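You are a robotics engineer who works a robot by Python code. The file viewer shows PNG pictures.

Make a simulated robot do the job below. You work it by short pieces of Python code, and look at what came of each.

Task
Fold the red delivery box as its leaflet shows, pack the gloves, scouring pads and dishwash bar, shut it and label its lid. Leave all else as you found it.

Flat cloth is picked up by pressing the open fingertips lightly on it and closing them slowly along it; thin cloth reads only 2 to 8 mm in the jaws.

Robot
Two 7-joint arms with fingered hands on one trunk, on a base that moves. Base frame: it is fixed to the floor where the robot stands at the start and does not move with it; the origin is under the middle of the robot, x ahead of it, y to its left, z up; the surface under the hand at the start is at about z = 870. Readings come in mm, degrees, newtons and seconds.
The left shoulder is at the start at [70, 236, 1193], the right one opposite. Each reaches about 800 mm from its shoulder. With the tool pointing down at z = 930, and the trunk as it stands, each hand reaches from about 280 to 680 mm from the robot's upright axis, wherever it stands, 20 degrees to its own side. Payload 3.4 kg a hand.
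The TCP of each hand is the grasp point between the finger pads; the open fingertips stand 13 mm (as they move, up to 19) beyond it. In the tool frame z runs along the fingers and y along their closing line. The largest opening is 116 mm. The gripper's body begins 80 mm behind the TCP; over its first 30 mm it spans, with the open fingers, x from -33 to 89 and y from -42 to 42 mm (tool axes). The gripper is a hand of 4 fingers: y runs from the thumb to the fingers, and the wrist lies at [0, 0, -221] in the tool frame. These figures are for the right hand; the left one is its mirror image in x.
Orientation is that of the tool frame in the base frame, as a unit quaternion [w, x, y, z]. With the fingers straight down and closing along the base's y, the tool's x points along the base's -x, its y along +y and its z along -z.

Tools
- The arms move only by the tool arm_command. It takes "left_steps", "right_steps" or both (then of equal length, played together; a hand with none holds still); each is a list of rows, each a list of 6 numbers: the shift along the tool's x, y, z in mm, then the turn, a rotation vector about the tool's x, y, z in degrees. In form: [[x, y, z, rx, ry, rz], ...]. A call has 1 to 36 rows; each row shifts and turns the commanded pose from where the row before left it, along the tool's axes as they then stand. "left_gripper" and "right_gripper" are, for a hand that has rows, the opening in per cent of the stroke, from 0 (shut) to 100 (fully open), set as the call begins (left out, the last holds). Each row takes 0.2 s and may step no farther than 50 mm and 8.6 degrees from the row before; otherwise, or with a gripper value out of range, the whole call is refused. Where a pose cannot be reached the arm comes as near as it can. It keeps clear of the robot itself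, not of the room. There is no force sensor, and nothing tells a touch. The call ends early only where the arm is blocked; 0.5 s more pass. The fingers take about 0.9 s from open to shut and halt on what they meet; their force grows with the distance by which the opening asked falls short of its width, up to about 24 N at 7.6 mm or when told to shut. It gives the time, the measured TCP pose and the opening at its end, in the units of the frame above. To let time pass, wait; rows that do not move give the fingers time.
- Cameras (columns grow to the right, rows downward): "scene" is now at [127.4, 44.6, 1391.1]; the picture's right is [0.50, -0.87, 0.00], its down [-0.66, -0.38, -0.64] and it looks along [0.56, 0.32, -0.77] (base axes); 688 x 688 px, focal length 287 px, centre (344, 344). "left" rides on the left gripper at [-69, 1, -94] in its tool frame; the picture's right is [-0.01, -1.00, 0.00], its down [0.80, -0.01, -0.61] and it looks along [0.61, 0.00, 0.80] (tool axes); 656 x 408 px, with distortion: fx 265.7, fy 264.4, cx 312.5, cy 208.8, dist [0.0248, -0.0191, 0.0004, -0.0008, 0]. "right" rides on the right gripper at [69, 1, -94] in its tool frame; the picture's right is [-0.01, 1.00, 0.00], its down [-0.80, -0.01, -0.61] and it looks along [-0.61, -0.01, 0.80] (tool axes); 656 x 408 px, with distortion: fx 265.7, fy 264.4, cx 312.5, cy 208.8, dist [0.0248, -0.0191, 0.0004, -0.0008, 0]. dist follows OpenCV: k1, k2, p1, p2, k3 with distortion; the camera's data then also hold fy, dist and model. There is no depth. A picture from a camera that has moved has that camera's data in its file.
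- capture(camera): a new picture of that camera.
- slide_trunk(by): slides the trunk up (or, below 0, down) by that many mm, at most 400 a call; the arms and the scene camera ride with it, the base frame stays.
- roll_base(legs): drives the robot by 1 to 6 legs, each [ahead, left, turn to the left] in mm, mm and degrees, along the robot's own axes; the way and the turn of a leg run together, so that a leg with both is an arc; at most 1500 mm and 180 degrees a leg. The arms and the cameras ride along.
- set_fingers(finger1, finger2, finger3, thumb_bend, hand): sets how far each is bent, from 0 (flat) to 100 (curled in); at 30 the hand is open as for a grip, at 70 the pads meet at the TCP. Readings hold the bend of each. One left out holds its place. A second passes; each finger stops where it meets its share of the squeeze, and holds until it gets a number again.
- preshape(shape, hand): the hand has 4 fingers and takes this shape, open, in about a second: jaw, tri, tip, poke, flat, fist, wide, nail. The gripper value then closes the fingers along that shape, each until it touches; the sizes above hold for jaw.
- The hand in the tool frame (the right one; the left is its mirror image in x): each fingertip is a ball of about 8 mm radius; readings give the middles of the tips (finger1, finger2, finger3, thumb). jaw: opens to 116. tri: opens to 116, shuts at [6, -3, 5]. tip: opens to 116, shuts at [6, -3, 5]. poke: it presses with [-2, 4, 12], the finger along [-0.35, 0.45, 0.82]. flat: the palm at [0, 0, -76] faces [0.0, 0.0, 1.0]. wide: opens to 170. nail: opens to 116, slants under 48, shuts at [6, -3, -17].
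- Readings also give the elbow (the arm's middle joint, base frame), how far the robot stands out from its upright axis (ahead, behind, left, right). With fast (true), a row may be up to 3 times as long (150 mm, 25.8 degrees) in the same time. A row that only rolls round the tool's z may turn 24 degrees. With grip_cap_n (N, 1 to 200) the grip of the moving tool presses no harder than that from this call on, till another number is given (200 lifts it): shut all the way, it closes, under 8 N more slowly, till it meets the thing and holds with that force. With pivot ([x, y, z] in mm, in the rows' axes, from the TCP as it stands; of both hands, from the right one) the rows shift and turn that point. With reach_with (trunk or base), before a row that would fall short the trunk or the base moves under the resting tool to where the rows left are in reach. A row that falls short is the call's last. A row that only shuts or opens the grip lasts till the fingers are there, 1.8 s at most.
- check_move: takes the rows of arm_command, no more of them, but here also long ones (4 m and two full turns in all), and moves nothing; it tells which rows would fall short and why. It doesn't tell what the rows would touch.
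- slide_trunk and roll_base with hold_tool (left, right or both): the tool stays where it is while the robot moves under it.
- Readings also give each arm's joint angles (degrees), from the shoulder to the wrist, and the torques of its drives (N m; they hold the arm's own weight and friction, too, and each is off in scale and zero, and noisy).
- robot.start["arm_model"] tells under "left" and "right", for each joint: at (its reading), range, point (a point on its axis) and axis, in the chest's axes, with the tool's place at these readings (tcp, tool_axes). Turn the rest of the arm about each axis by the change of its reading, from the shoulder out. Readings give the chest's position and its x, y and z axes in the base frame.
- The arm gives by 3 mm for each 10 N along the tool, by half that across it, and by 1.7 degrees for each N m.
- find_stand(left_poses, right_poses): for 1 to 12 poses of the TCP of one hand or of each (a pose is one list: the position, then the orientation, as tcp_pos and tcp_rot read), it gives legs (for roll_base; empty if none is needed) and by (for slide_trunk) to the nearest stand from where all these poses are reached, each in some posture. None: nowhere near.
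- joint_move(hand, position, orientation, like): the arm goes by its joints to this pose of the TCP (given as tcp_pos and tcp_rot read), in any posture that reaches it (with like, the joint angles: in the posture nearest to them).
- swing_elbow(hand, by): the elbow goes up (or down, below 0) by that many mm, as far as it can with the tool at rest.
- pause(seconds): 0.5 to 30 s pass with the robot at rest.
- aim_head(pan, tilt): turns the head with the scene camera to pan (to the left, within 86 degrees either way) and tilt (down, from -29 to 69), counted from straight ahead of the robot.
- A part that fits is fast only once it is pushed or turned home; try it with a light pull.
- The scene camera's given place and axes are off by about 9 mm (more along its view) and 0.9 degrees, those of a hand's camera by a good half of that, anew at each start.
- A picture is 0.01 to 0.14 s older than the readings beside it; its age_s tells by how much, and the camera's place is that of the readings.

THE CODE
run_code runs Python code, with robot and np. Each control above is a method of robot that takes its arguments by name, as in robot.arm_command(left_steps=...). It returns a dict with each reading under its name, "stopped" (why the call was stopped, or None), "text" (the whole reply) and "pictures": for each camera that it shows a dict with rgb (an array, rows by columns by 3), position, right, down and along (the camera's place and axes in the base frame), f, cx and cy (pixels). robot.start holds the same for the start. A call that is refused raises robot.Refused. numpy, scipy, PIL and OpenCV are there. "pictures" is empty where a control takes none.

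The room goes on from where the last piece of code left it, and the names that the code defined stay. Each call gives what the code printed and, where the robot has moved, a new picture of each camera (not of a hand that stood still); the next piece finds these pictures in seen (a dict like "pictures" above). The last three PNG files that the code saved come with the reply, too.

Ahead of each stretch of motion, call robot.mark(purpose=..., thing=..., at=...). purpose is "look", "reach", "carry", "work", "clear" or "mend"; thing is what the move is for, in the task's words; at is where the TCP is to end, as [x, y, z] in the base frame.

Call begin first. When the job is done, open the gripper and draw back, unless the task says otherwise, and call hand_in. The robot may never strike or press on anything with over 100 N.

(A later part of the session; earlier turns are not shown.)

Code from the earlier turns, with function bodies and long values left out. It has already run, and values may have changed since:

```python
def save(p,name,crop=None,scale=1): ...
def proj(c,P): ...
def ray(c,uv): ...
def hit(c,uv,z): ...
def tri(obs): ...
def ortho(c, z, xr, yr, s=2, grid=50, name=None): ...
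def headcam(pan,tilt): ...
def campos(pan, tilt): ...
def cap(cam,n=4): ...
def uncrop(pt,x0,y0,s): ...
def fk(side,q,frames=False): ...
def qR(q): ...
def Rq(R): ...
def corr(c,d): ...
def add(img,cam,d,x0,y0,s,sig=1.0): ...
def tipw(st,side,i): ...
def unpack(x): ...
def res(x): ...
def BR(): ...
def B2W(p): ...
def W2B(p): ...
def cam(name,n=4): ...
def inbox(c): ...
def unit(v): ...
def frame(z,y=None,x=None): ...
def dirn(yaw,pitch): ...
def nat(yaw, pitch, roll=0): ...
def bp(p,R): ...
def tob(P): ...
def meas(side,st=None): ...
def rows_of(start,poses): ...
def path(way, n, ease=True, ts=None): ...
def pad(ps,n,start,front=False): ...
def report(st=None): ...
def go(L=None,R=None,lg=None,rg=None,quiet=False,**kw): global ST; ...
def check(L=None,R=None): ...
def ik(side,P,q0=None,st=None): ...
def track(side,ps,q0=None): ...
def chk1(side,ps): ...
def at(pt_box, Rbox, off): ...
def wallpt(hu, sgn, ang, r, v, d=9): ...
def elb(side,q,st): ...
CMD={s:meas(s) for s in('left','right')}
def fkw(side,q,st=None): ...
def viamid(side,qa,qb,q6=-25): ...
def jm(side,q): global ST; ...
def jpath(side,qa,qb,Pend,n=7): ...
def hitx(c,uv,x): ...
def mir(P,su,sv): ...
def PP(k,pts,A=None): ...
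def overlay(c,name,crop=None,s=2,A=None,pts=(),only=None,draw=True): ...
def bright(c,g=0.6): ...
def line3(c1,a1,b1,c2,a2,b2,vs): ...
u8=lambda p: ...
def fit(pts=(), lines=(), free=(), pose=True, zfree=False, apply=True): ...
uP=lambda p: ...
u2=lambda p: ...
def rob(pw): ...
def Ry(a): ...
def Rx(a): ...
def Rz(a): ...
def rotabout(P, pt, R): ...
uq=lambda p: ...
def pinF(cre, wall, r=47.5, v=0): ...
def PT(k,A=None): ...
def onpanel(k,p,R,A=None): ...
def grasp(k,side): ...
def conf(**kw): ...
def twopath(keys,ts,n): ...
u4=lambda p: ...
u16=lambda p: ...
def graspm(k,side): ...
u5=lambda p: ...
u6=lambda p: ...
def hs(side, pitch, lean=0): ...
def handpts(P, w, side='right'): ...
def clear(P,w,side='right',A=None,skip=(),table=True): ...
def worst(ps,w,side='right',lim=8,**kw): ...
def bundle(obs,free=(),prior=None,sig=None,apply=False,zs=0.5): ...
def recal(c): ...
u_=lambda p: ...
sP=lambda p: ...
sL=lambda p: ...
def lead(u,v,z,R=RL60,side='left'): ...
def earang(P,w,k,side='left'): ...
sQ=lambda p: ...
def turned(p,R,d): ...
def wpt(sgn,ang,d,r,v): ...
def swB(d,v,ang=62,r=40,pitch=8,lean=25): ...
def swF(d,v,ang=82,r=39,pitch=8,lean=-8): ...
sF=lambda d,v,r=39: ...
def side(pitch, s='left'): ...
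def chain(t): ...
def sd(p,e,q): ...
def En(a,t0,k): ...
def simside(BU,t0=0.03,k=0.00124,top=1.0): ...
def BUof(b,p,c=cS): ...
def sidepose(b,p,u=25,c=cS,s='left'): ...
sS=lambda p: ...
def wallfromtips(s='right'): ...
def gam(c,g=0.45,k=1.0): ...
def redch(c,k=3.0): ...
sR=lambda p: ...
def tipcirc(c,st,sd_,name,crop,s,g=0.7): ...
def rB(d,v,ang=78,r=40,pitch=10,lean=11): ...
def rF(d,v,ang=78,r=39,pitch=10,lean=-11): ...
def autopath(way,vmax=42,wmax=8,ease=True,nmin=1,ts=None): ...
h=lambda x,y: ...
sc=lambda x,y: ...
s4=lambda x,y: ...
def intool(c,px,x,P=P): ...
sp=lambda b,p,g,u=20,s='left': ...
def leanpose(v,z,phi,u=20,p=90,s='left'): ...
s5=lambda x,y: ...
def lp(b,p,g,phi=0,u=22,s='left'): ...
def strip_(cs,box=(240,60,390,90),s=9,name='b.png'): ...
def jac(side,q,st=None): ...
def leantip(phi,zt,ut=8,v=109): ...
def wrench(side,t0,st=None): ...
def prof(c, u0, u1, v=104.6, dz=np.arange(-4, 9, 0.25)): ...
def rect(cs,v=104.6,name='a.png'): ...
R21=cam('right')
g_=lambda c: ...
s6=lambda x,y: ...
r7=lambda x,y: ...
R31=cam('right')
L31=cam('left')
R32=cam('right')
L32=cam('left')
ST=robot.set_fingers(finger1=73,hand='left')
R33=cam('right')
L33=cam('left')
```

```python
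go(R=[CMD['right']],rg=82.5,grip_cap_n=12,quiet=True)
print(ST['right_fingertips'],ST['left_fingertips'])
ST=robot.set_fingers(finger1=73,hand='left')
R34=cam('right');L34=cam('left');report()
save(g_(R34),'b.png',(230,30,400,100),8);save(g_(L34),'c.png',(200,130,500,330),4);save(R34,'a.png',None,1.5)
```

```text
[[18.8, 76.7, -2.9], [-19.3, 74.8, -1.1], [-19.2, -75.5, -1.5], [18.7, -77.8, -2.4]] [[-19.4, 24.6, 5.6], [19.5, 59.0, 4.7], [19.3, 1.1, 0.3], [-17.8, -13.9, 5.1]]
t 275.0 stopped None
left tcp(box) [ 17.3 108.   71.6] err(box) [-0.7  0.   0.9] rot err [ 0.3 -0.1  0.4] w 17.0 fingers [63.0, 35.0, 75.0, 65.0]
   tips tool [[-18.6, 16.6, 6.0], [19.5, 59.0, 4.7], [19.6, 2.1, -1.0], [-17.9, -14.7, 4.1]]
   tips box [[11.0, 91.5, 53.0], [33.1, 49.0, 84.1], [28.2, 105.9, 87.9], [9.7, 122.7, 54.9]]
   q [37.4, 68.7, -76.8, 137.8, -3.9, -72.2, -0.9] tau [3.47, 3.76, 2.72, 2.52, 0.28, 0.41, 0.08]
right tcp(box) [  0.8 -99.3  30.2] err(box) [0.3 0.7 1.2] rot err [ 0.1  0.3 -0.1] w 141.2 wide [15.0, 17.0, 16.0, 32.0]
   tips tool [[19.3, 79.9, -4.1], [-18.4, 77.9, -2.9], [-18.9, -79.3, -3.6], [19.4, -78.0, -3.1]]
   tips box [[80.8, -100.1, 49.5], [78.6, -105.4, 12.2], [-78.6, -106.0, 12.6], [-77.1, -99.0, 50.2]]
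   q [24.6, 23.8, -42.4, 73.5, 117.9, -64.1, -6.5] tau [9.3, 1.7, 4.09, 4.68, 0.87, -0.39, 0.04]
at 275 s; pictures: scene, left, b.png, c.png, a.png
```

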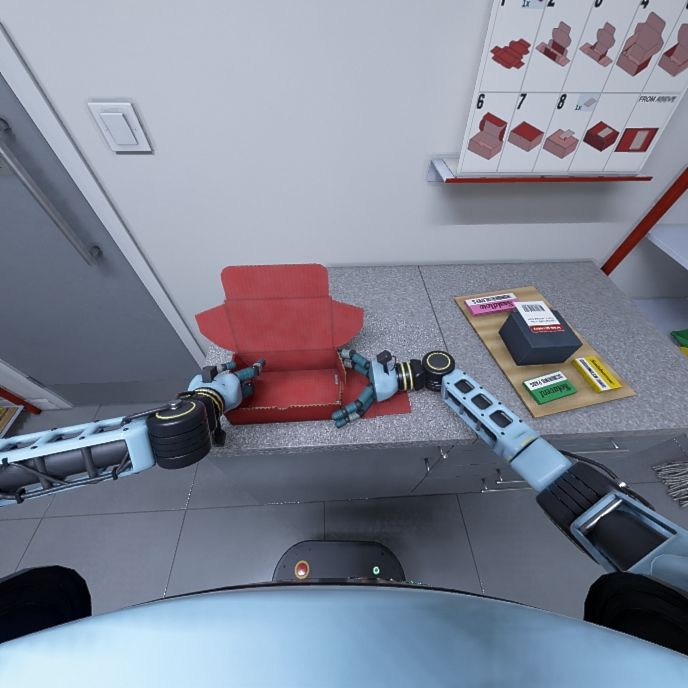

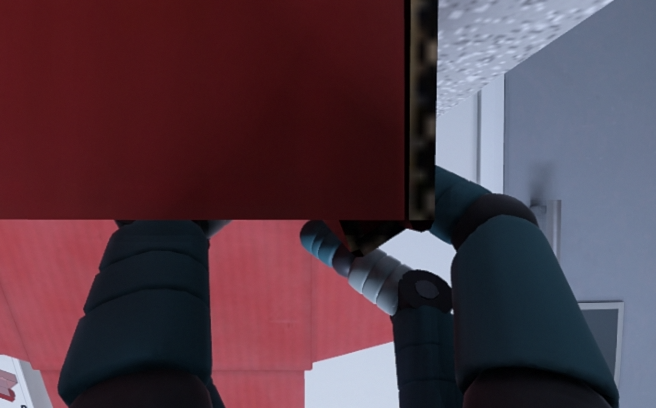

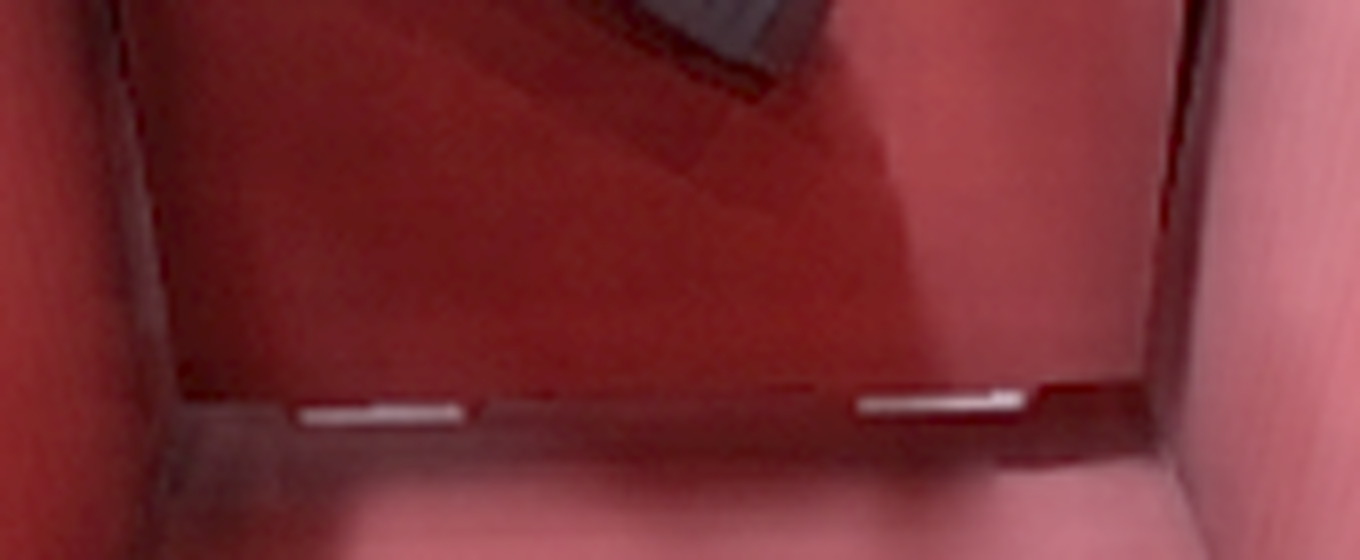

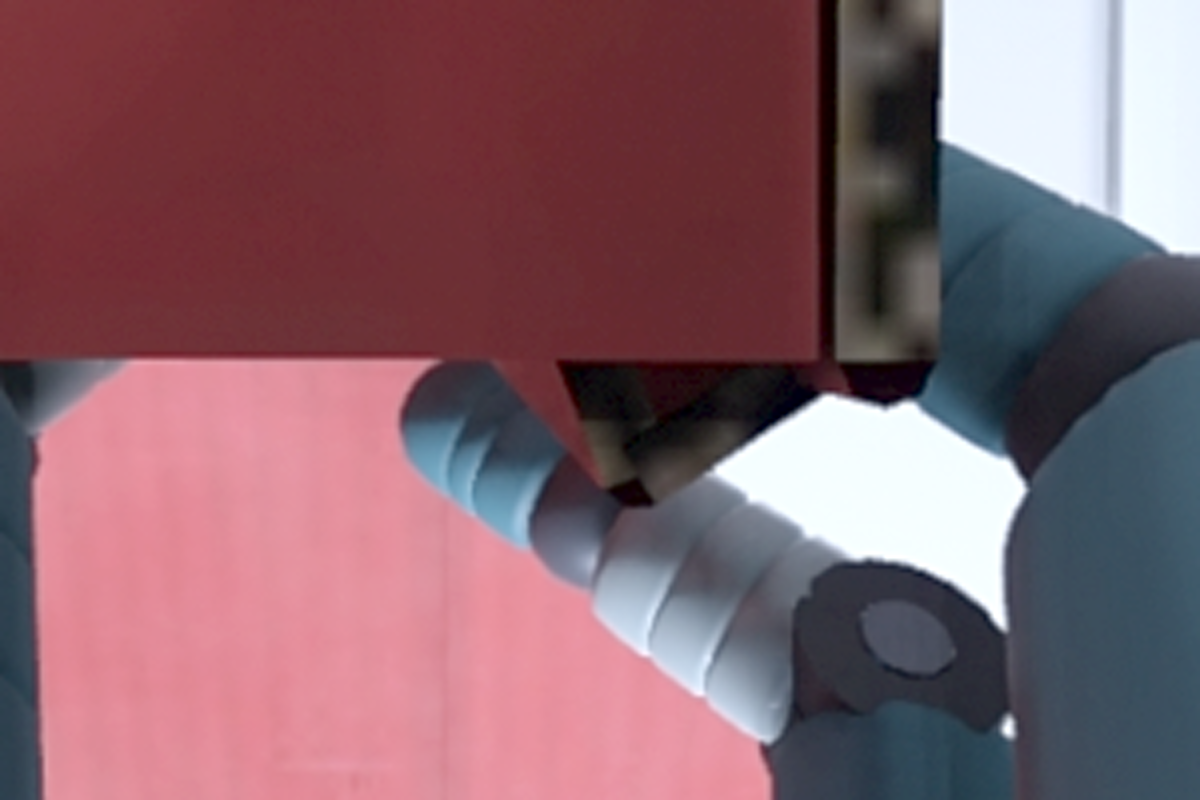

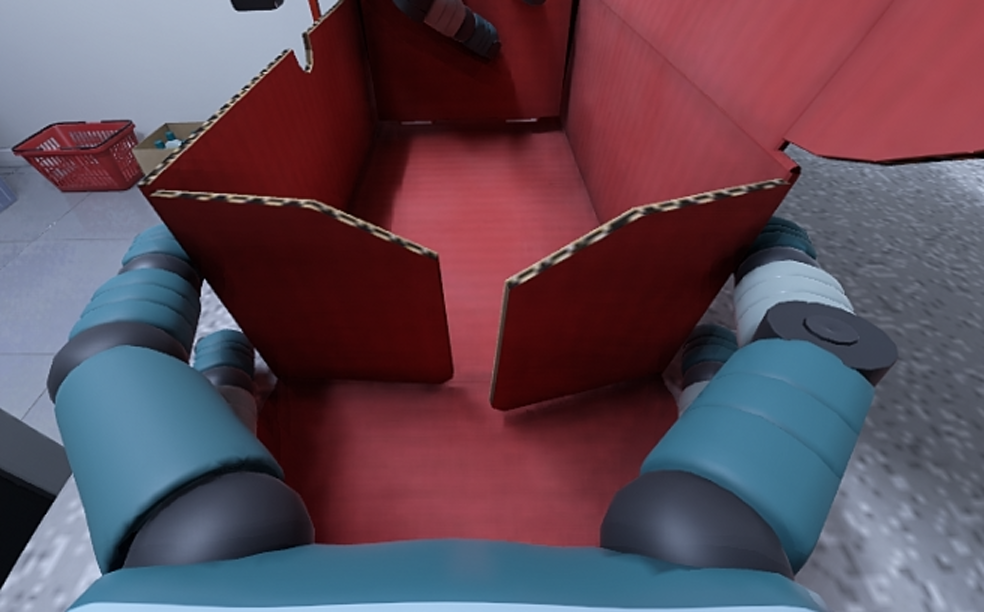

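```python
ST=robot.set_fingers(finger1=74,hand='left')
R35=cam('right');L35=cam('left');report()
save(g_(R35),'b.png',(230,30,400,100),8);save(g_(L35),'c.png',(200,130,500,330),4)
```

```text
t 276.4 stopped None
left tcp(box) [ 17.3 108.   71.6] err(box) [-0.7  0.   0.9] rot err [ 0.4 -0.2  0.3] w 8.5 fingers [69.0, 35.0, 75.0, 65.0]
   tips tool [[-19.4, 8.3, 4.0], [19.5, 59.0, 4.7], [19.6, -0.1, -1.0], [-17.9, -14.7, 4.1]]
   tips box [[8.9, 99.8, 53.6], [33.0, 49.0, 84.0], [28.2, 108.1, 87.9], [9.7, 122.8, 54.9]]
   q [37.3, 68.7, -76.9, 137.8, -4.1, -72.2, -1.0] tau [3.49, 3.64, 2.88, 2.67, 0.26, 0.45, 0.23]
right tcp(box) [  0.9 -99.8  30.2] err(box) [0.4 0.2 1.2] rot err [-0.   0.3 -0.2] w 139.9 wide [16.0, 18.0, 16.0, 31.0]
   tips tool [[19.4, 78.8, -2.9], [-18.4, 77.9, -2.9], [-18.9, -79.3, -3.6], [19.4, -78.0, -3.1]]
   tips box [[79.8, -99.6, 49.4], [78.7, -106.2, 12.2], [-78.5, -106.3, 12.6], [-77.0, -99.2, 50.2]]
   q [24.6, 23.9, -42.3, 73.5, 118.0, -64.1, -6.5] tau [9.25, 1.24, 3.6, 4.81, 0.88, -0.58, 0.02]
at 276 s; pictures: scene, left, b.png, c.png
```

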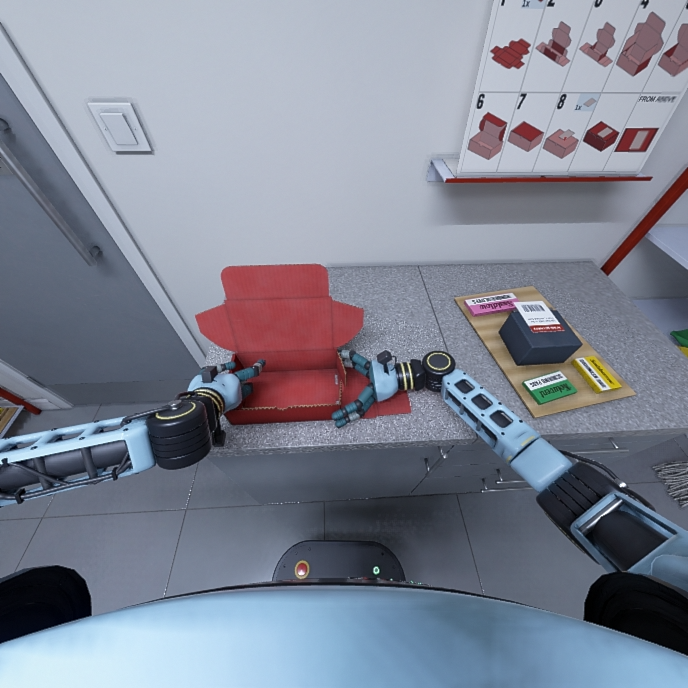

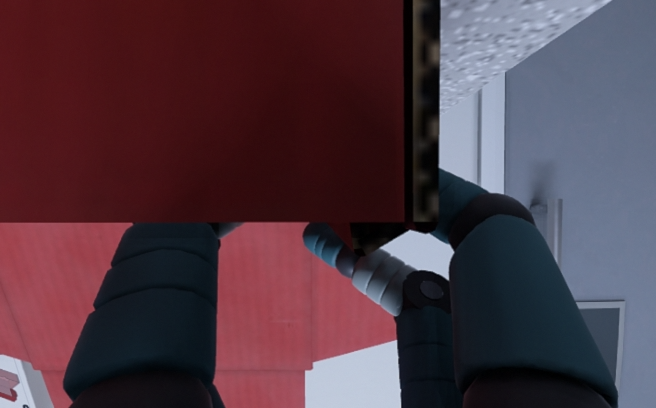

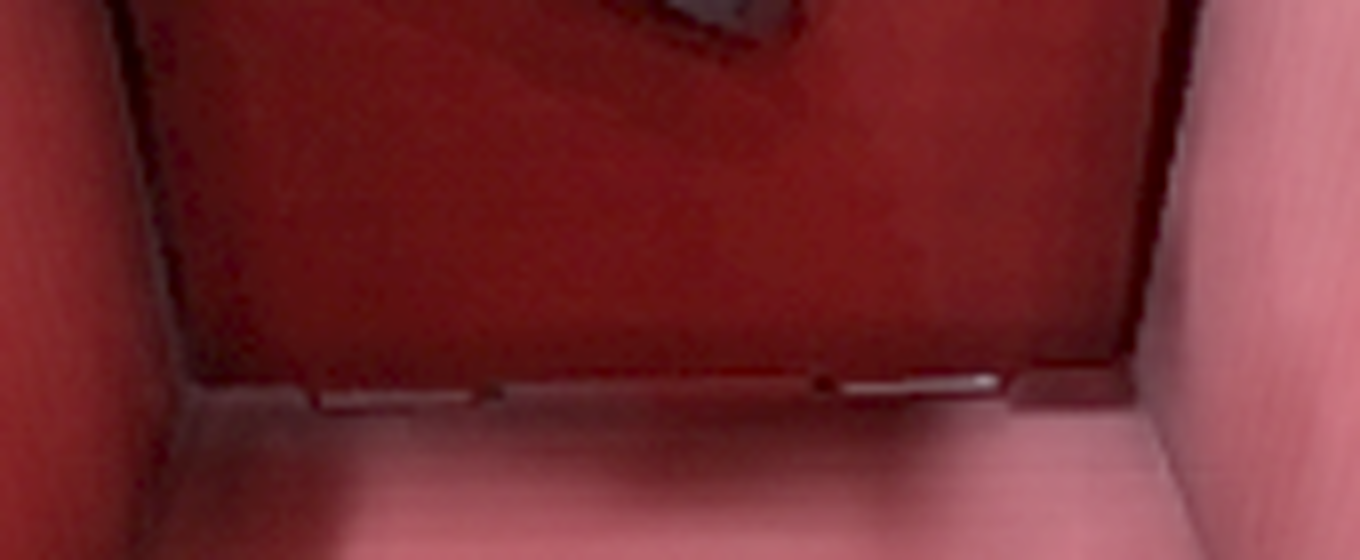

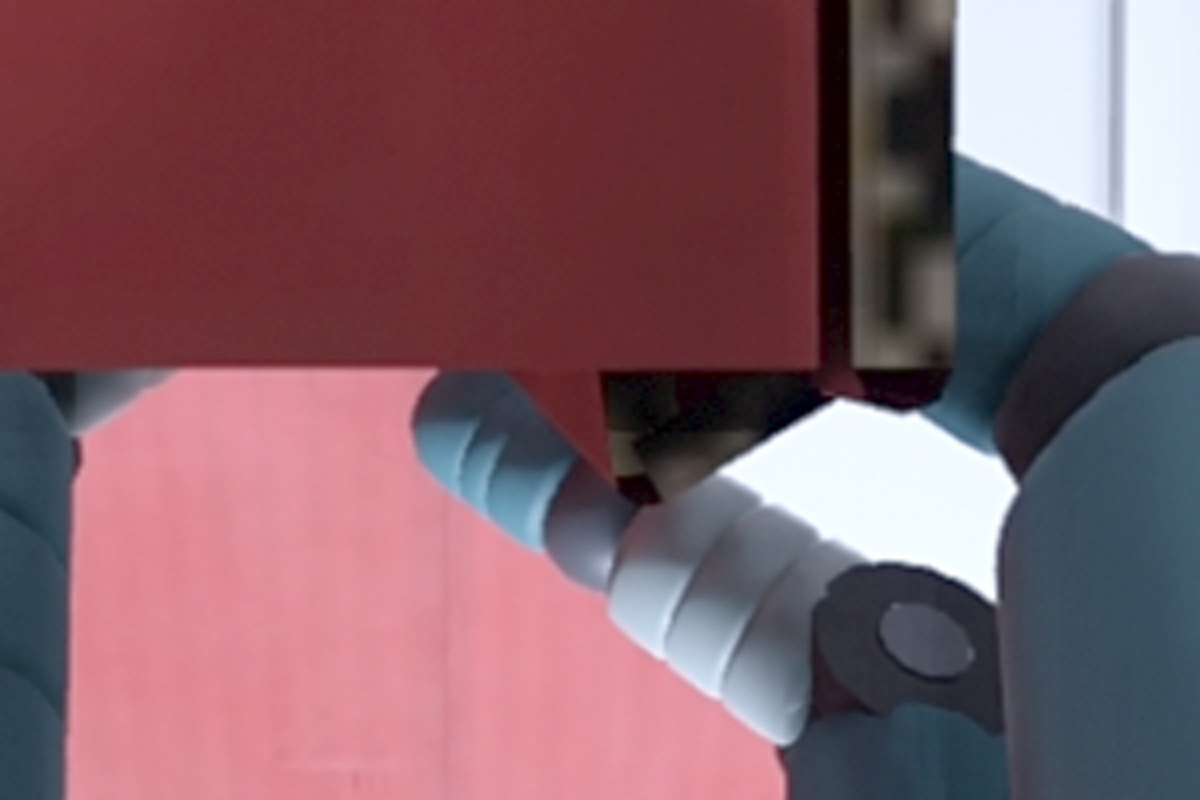

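```python
ST=robot.set_fingers(finger1=75,hand='left')
R36=cam('right');L36=cam('left');report()
save(np.vstack([g_(c)[65:92,235:400] for c in(R21,R35,R36)]),'b.png',None,8);save(g_(L36),'c.png',(200,130,500,330),4)
```

```text
t 277.7 stopped None
left tcp(box) [ 17.2 105.4  71.2] err(box) [-0.7 -2.6  0.5] rot err [ 0.1 -0.   0.3] w 6.1 fingers [72.0, 35.0, 75.0, 65.0]
   tips tool [[-19.6, 4.5, 1.7], [19.5, 59.0, 4.7], [19.5, -0.3, 0.3], [-17.7, -16.2, 4.6]]
   tips box [[6.8, 100.8, 54.5], [33.0, 46.4, 83.9], [29.2, 105.7, 86.6], [10.1, 121.5, 54.3]]
   q [37.3, 68.6, -76.8, 137.8, -4.0, -72.2, -0.8] tau [4.05, 4.32, 2.92, 2.02, 0.29, -0.34, -0.03]
right tcp(box) [  0.7 -99.8  30.2] err(box) [0.2 0.2 1.2] rot err [0.  0.3 0.1] w 143.8 wide [17.0, 18.0, 16.0, 32.0]
   tips tool [[18.8, 78.3, -3.4], [-18.4, 77.9, -2.9], [-18.9, -79.3, -3.6], [19.0, -78.8, -3.1]]
   tips box [[79.1, -99.9, 48.9], [78.5, -105.8, 12.2], [-78.7, -106.7, 12.6], [-78.0, -99.7, 49.8]]
   q [24.6, 23.8, -42.4, 73.5, 117.9, -64.1, -6.4] tau [9.32, 1.4, 4.43, 4.82, 0.77, -0.17, 0.02]
at 278 s; pictures: scene, right, b.png, c.png
```

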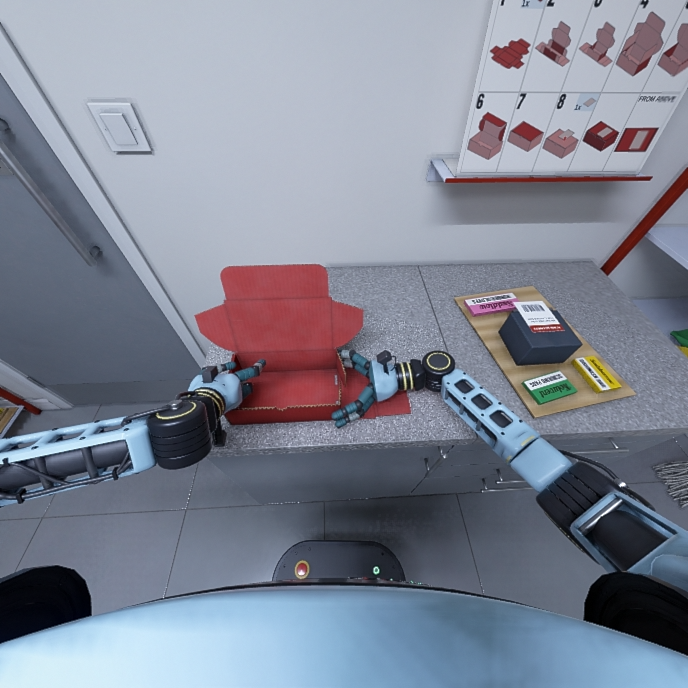

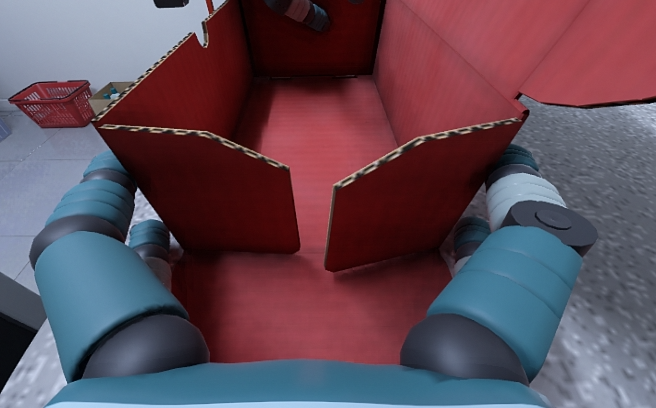

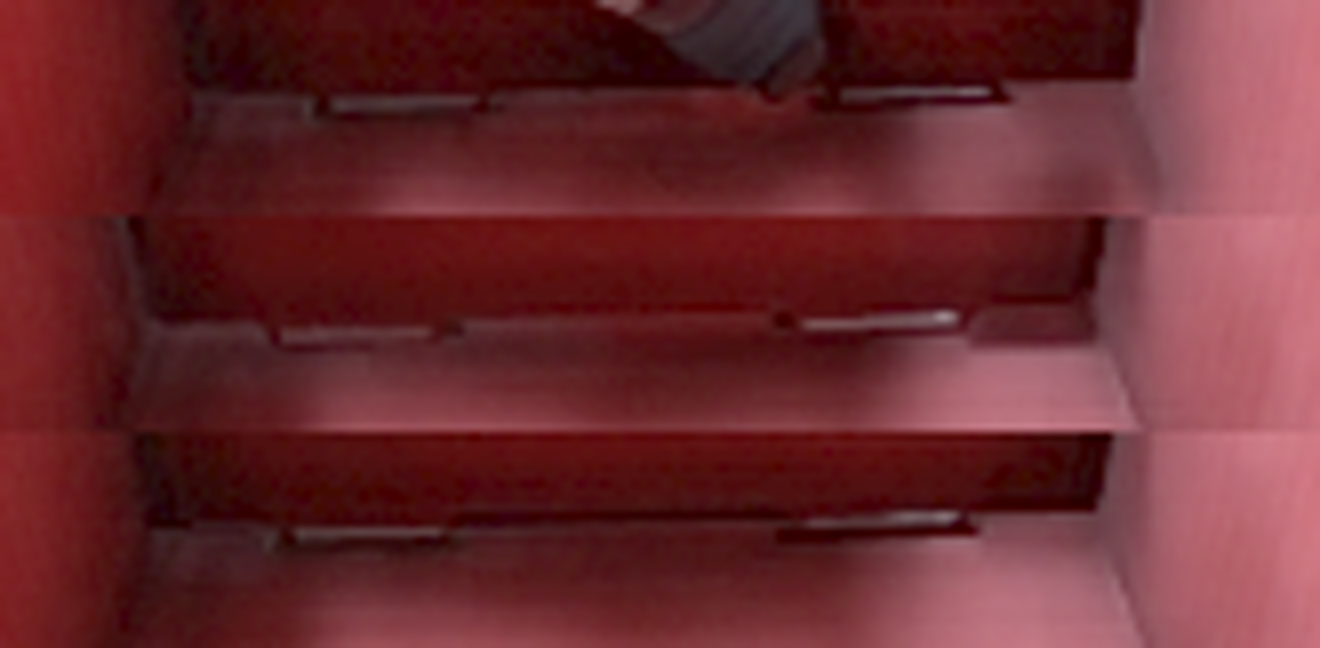

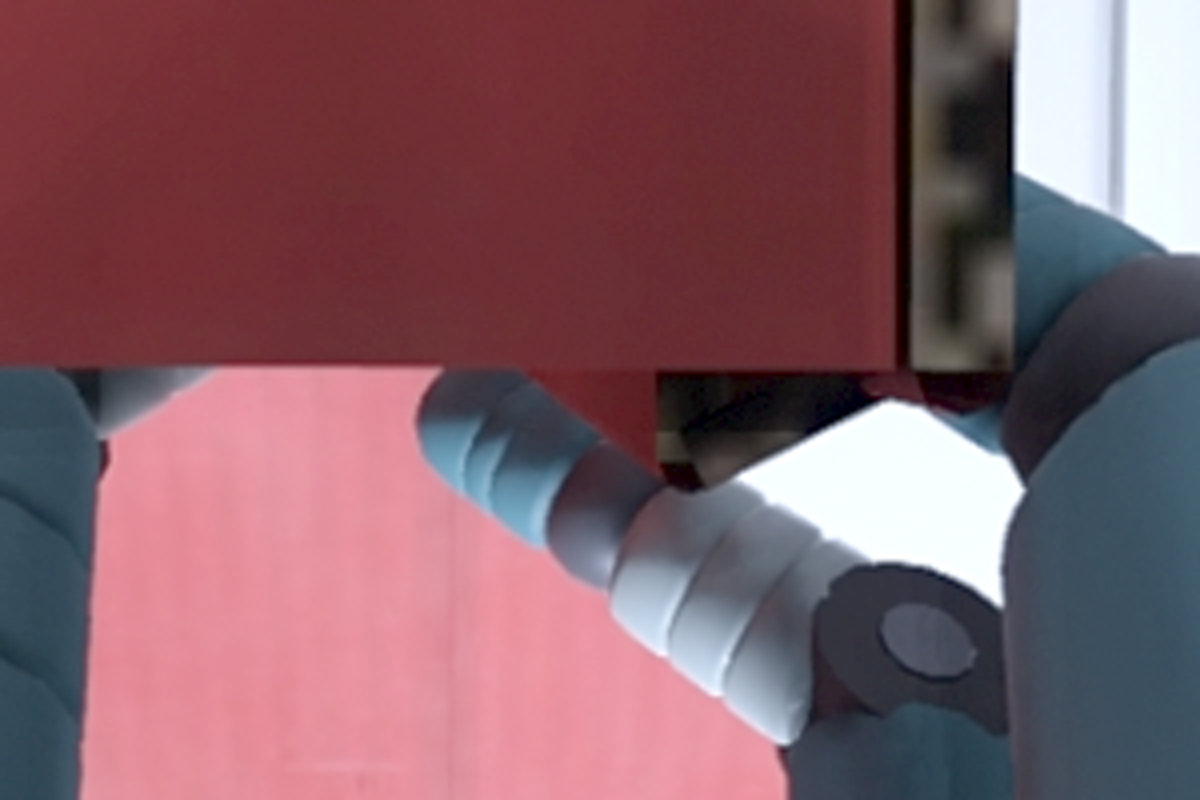

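```python
robot.mark(purpose='work',thing='top of the left inner wall',at=B2W([18,108,60]).tolist())
go(L=autopath([CMD['left'],leantip(53,41.5,10.5,107.5)],vmax=3.8,ease=False),quiet=True)
R37=cam('right');L37=cam('left');report();wrench('left',np.array([5.8,3.5,4.4,3.2,-0.55,0.1,0]))
save(np.vstack([g_(c)[65:92,235:400] for c in(R36,R37)]),'b.png',None,8);save(g_(L37),'c.png',(200,180,500,380),4)
```

```text
t 279.0 stopped None
left tcp(box) [ 17.8 106.1  67.7] err(box) [-0.2 -1.4  8. ] rot err [ 0.4 -0.9  0.3] w 5.9 fingers [73.0, 35.0, 75.0, 63.0]
   tips tool [[-19.2, 3.9, 0.5], [19.5, 59.0, 4.7], [18.8, -0.4, -2.3], [-19.1, -16.7, 4.1]]
   tips box [[6.9, 102.2, 51.9], [33.4, 47.0, 80.3], [27.0, 106.4, 84.2], [9.8, 122.9, 50.0]]
   q [36.7, 67.8, -77.1, 136.7, -5.6, -71.9, -0.4] tau [-4.44, 4.02, -4.5, 0.06, 4.01, 0.27, 0.14]
right tcp(box) [   0.2 -100.4   29.2] err(box) [-0.3 -0.4  0.2] rot err [-0.   0.2 -0.1] w 139.5 wide [17.0, 18.0, 16.0, 31.0]
   tips tool [[19.0, 78.3, -2.1], [-18.4, 77.9, -2.9], [-18.9, -79.3, -3.6], [19.0, -78.8, -3.1]]
   tips box [[78.6, -99.3, 48.0], [78.0, -106.6, 11.3], [-79.2, -107.1, 11.5], [-78.5, -100.0, 48.7]]
   q [24.7, 23.7, -42.4, 73.1, 118.0, -64.2, -6.6] tau [9.3, 1.46, 3.99, 4.89, 0.88, -0.34, 0.1]
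F [ 5.4 -3.1 20.8] M [ 620. -336.  607.]
at 279 s; pictures: scene, right, left, b.png, c.png
```

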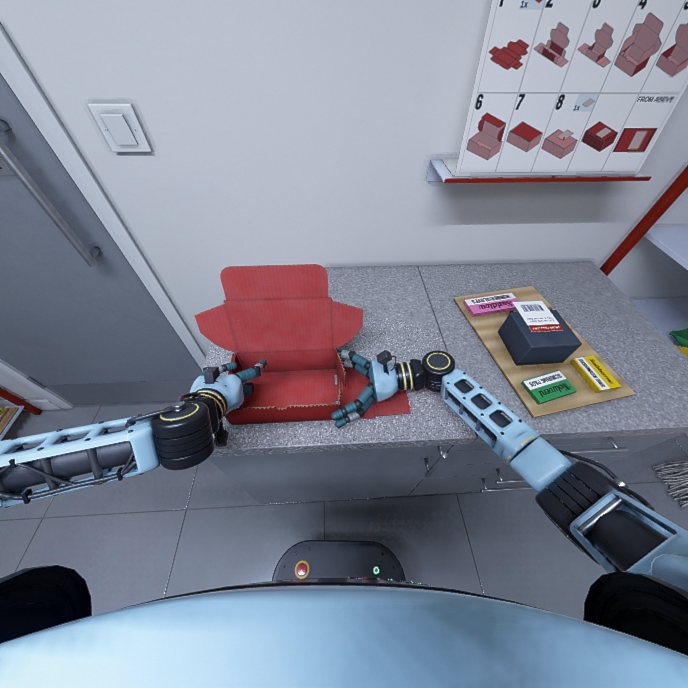

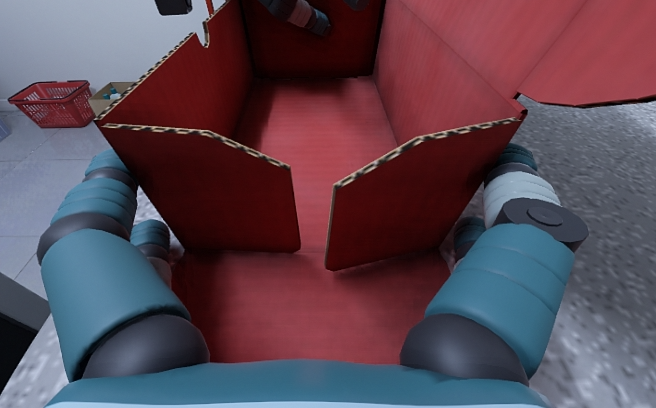

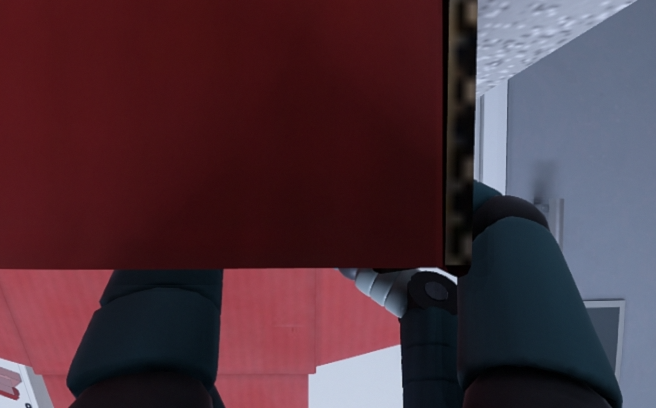

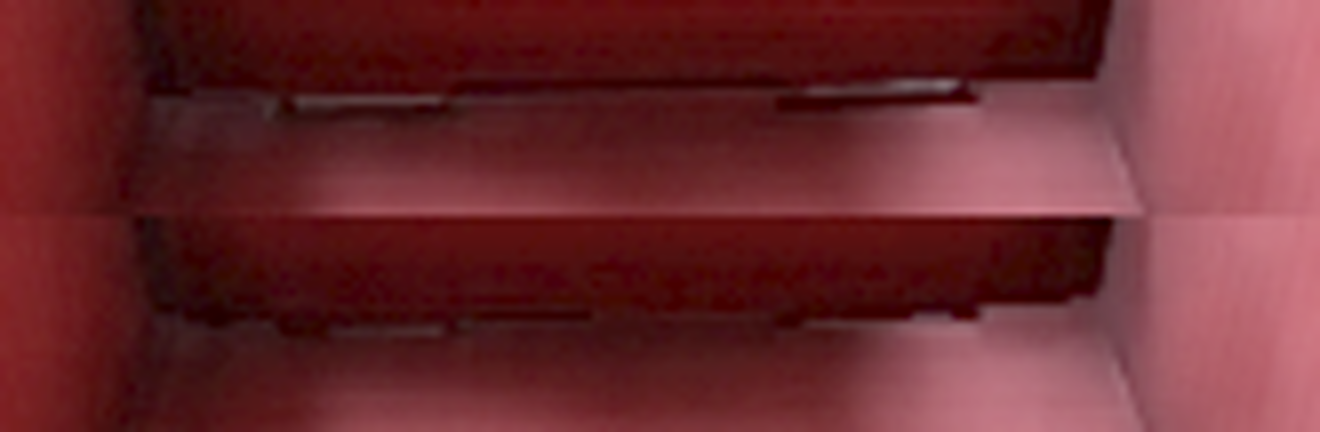

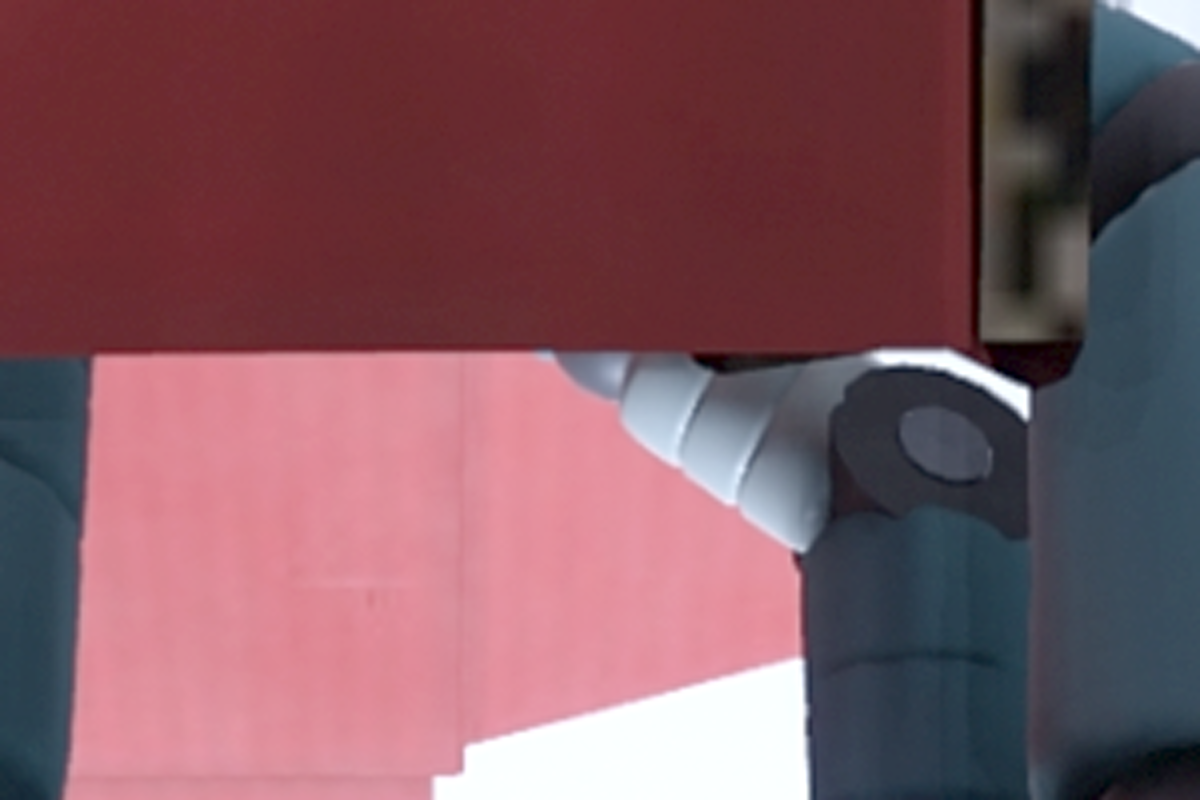

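```python
tb=np.array([5.8,3.5,4.4,3.2,-0.55,0.1,0])
go(L=autopath([CMD['left'],leantip(53,36,10.5,107.5)],vmax=3,ease=False),quiet=True)
R38=cam('right');L38=cam('left');report();wrench('left',tb)
save(np.vstack([g_(c)[65:92,235:400] for c in(R36,R37,R38)]),'b.png',None,8);save(g_(L38),'c.png',(200,200,500,400),4)
```

```text
t 280.0 stopped None
left tcp(box) [ 16.5 107.6  64.9] err(box) [-1.4  0.1 10.7] rot err [ 0.6 -0.6  0.2] w 5.5 fingers [72.0, 35.0, 78.0, 65.0]
   tips tool [[-19.2, 3.9, 0.5], [19.5, 59.0, 4.7], [17.9, 5.2, -3.5], [-18.1, -16.4, 5.1]]
   tips box [[5.5, 103.8, 49.1], [32.1, 48.5, 77.2], [24.3, 102.2, 81.3], [9.8, 124.1, 47.5]]
   q [36.4, 67.7, -77.3, 136.1, -5.9, -71.5, -0.3] tau [-3.93, 3.62, -4.92, -1.4, 4.29, 0.53, 0.27]
right tcp(box) [ -0.6 -99.5  29.4] err(box) [-1.1  0.5  0.4] rot err [ 0.1  0.2 -0.1] w 142.3 wide [17.0, 18.0, 16.0, 32.0]
   tips tool [[19.3, 78.1, -2.2], [-18.4, 77.9, -2.9], [-18.9, -79.3, -3.6], [19.0, -78.8, -3.1]]
   tips box [[77.6, -98.5, 48.5], [77.3, -105.6, 11.5], [-79.9, -106.1, 11.7], [-79.3, -99.1, 48.9]]
   q [24.8, 23.7, -42.4, 73.1, 118.0, -64.3, -6.6] tau [9.22, 1.62, 4.15, 4.67, 0.78, -0.33, 0.05]
F [-0.3 -1.4 24.8] M [ 643. -620.  409.]
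at 280 s; pictures: scene, left, b.png, c.png
```

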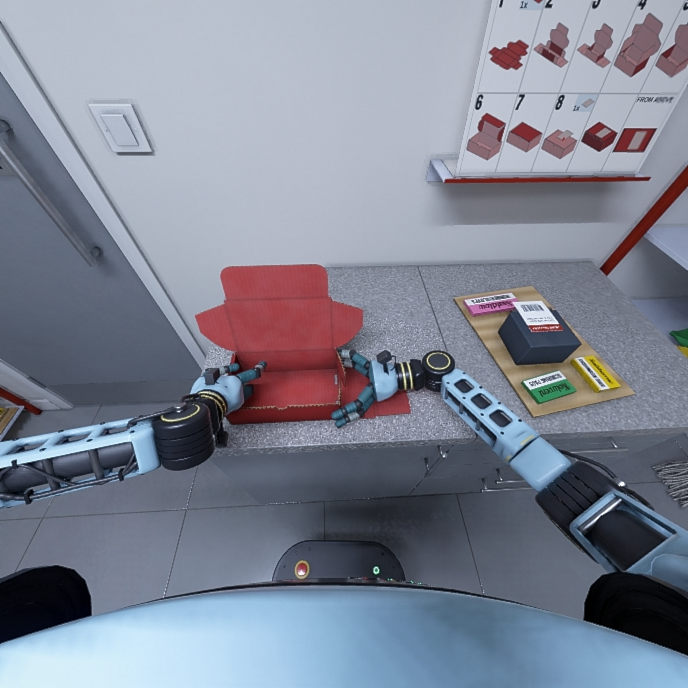

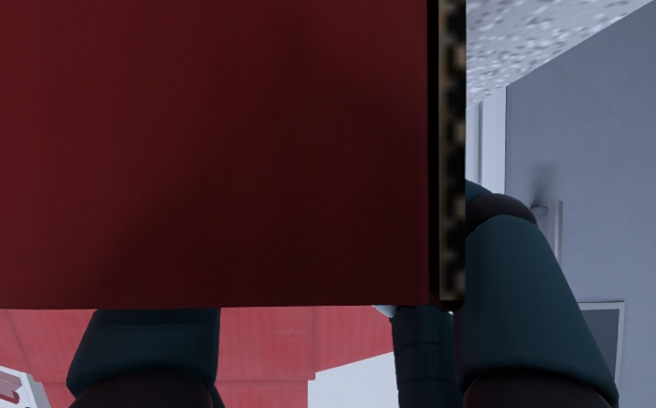

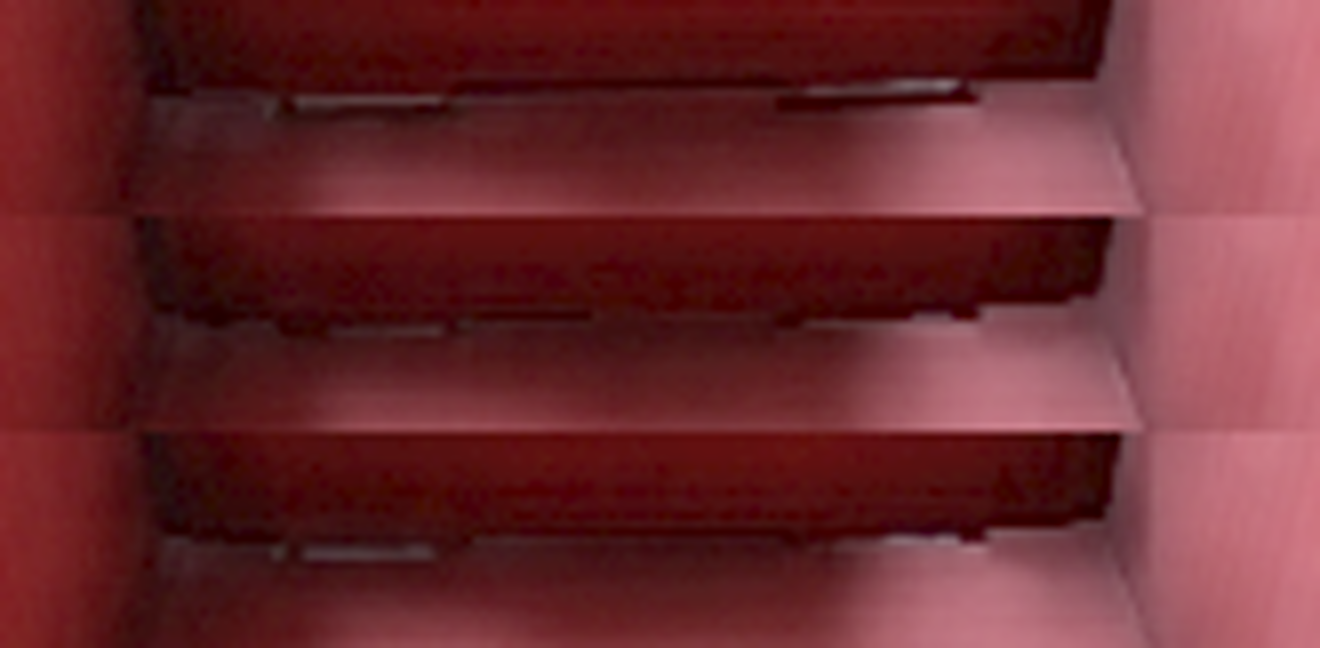

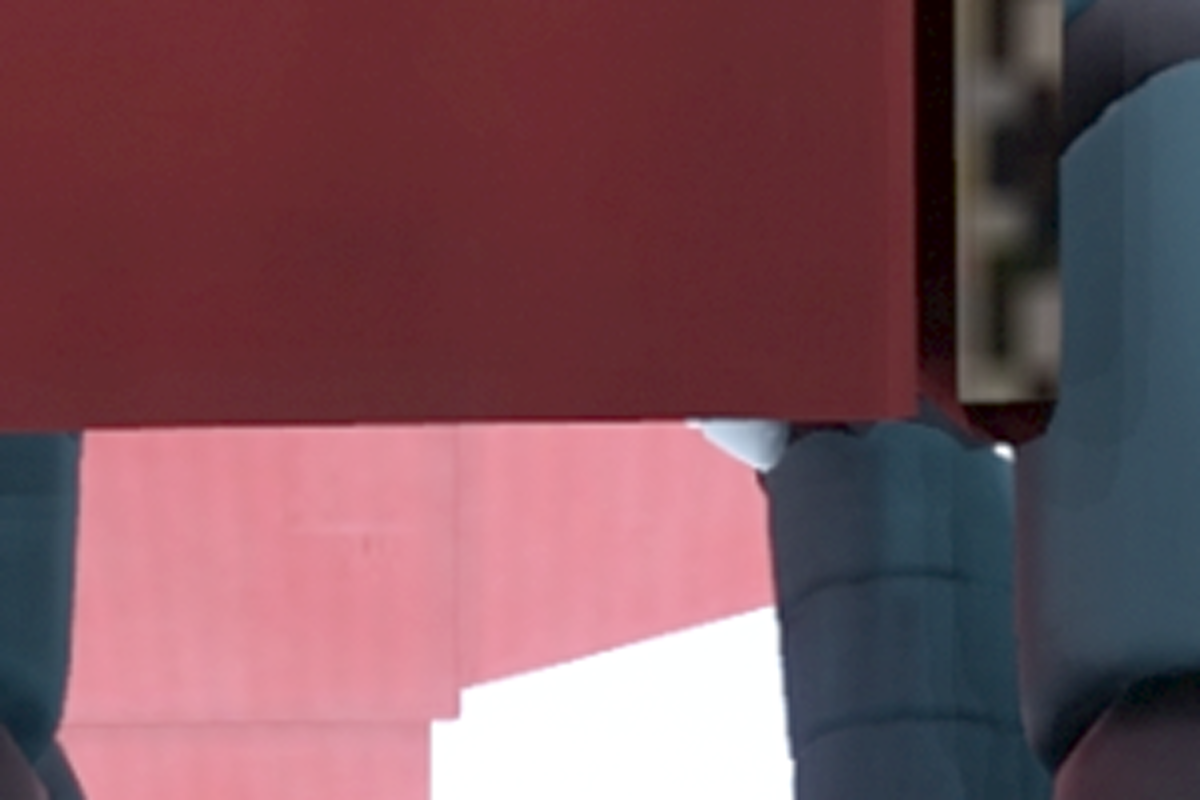

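```python
ST=robot.set_fingers(finger1=60,hand='left')
R39=cam('right');L39=cam('left');report();wrench('left',tb)
save(np.vstack([g_(c)[65:92,235:400] for c in(R36,R37,R38,R39)]),'b.png',None,8);save(g_(L39),'c.png',(200,200,500,400),4)
```

```text
t 281.1 stopped None
left tcp(box) [ 19.  108.9  60.1] err(box) [1.1 1.4 5.9] rot err [ 0.8 -0.4  0.2] w 18.7 fingers [61.0, 35.0, 81.0, 66.0]
   tips tool [[-18.8, 21.6, 3.1], [19.5, 59.0, 4.7], [19.2, 9.3, -7.9], [-16.3, -12.0, 2.5]]
   tips box [[10.4, 87.5, 42.9], [34.7, 49.8, 72.1], [24.2, 99.4, 80.1], [11.3, 121.1, 45.7]]
   q [36.4, 67.7, -77.3, 135.7, -5.7, -71.3, -0.6] tau [-2.46, 1.55, -3.34, 2.49, 3.43, 1.36, 0.33]
right tcp(box) [  0.7 -99.6  28.2] err(box) [ 0.2  0.4 -0.8] rot err [-0.   0.2 -0.1] w 142.4 wide [17.0, 18.0, 16.0, 31.0]
   tips tool [[19.3, 78.1, -2.2], [-18.4, 77.9, -2.9], [-18.9, -79.3, -3.6], [18.8, -78.9, -2.7]]
   tips box [[78.8, -98.5, 47.3], [78.5, -105.8, 10.3], [-78.7, -106.2, 10.5], [-78.2, -98.8, 47.5]]
   q [24.6, 23.8, -42.3, 73.3, 118.0, -64.2, -6.6] tau [9.32, 1.28, 4.09, 5.01, 0.82, -0.14, 0.09]
F [ 4.9  2.1 16.7] M [ 731. -464.  420.]
at 281 s; pictures: scene, left, b.png, c.png
```

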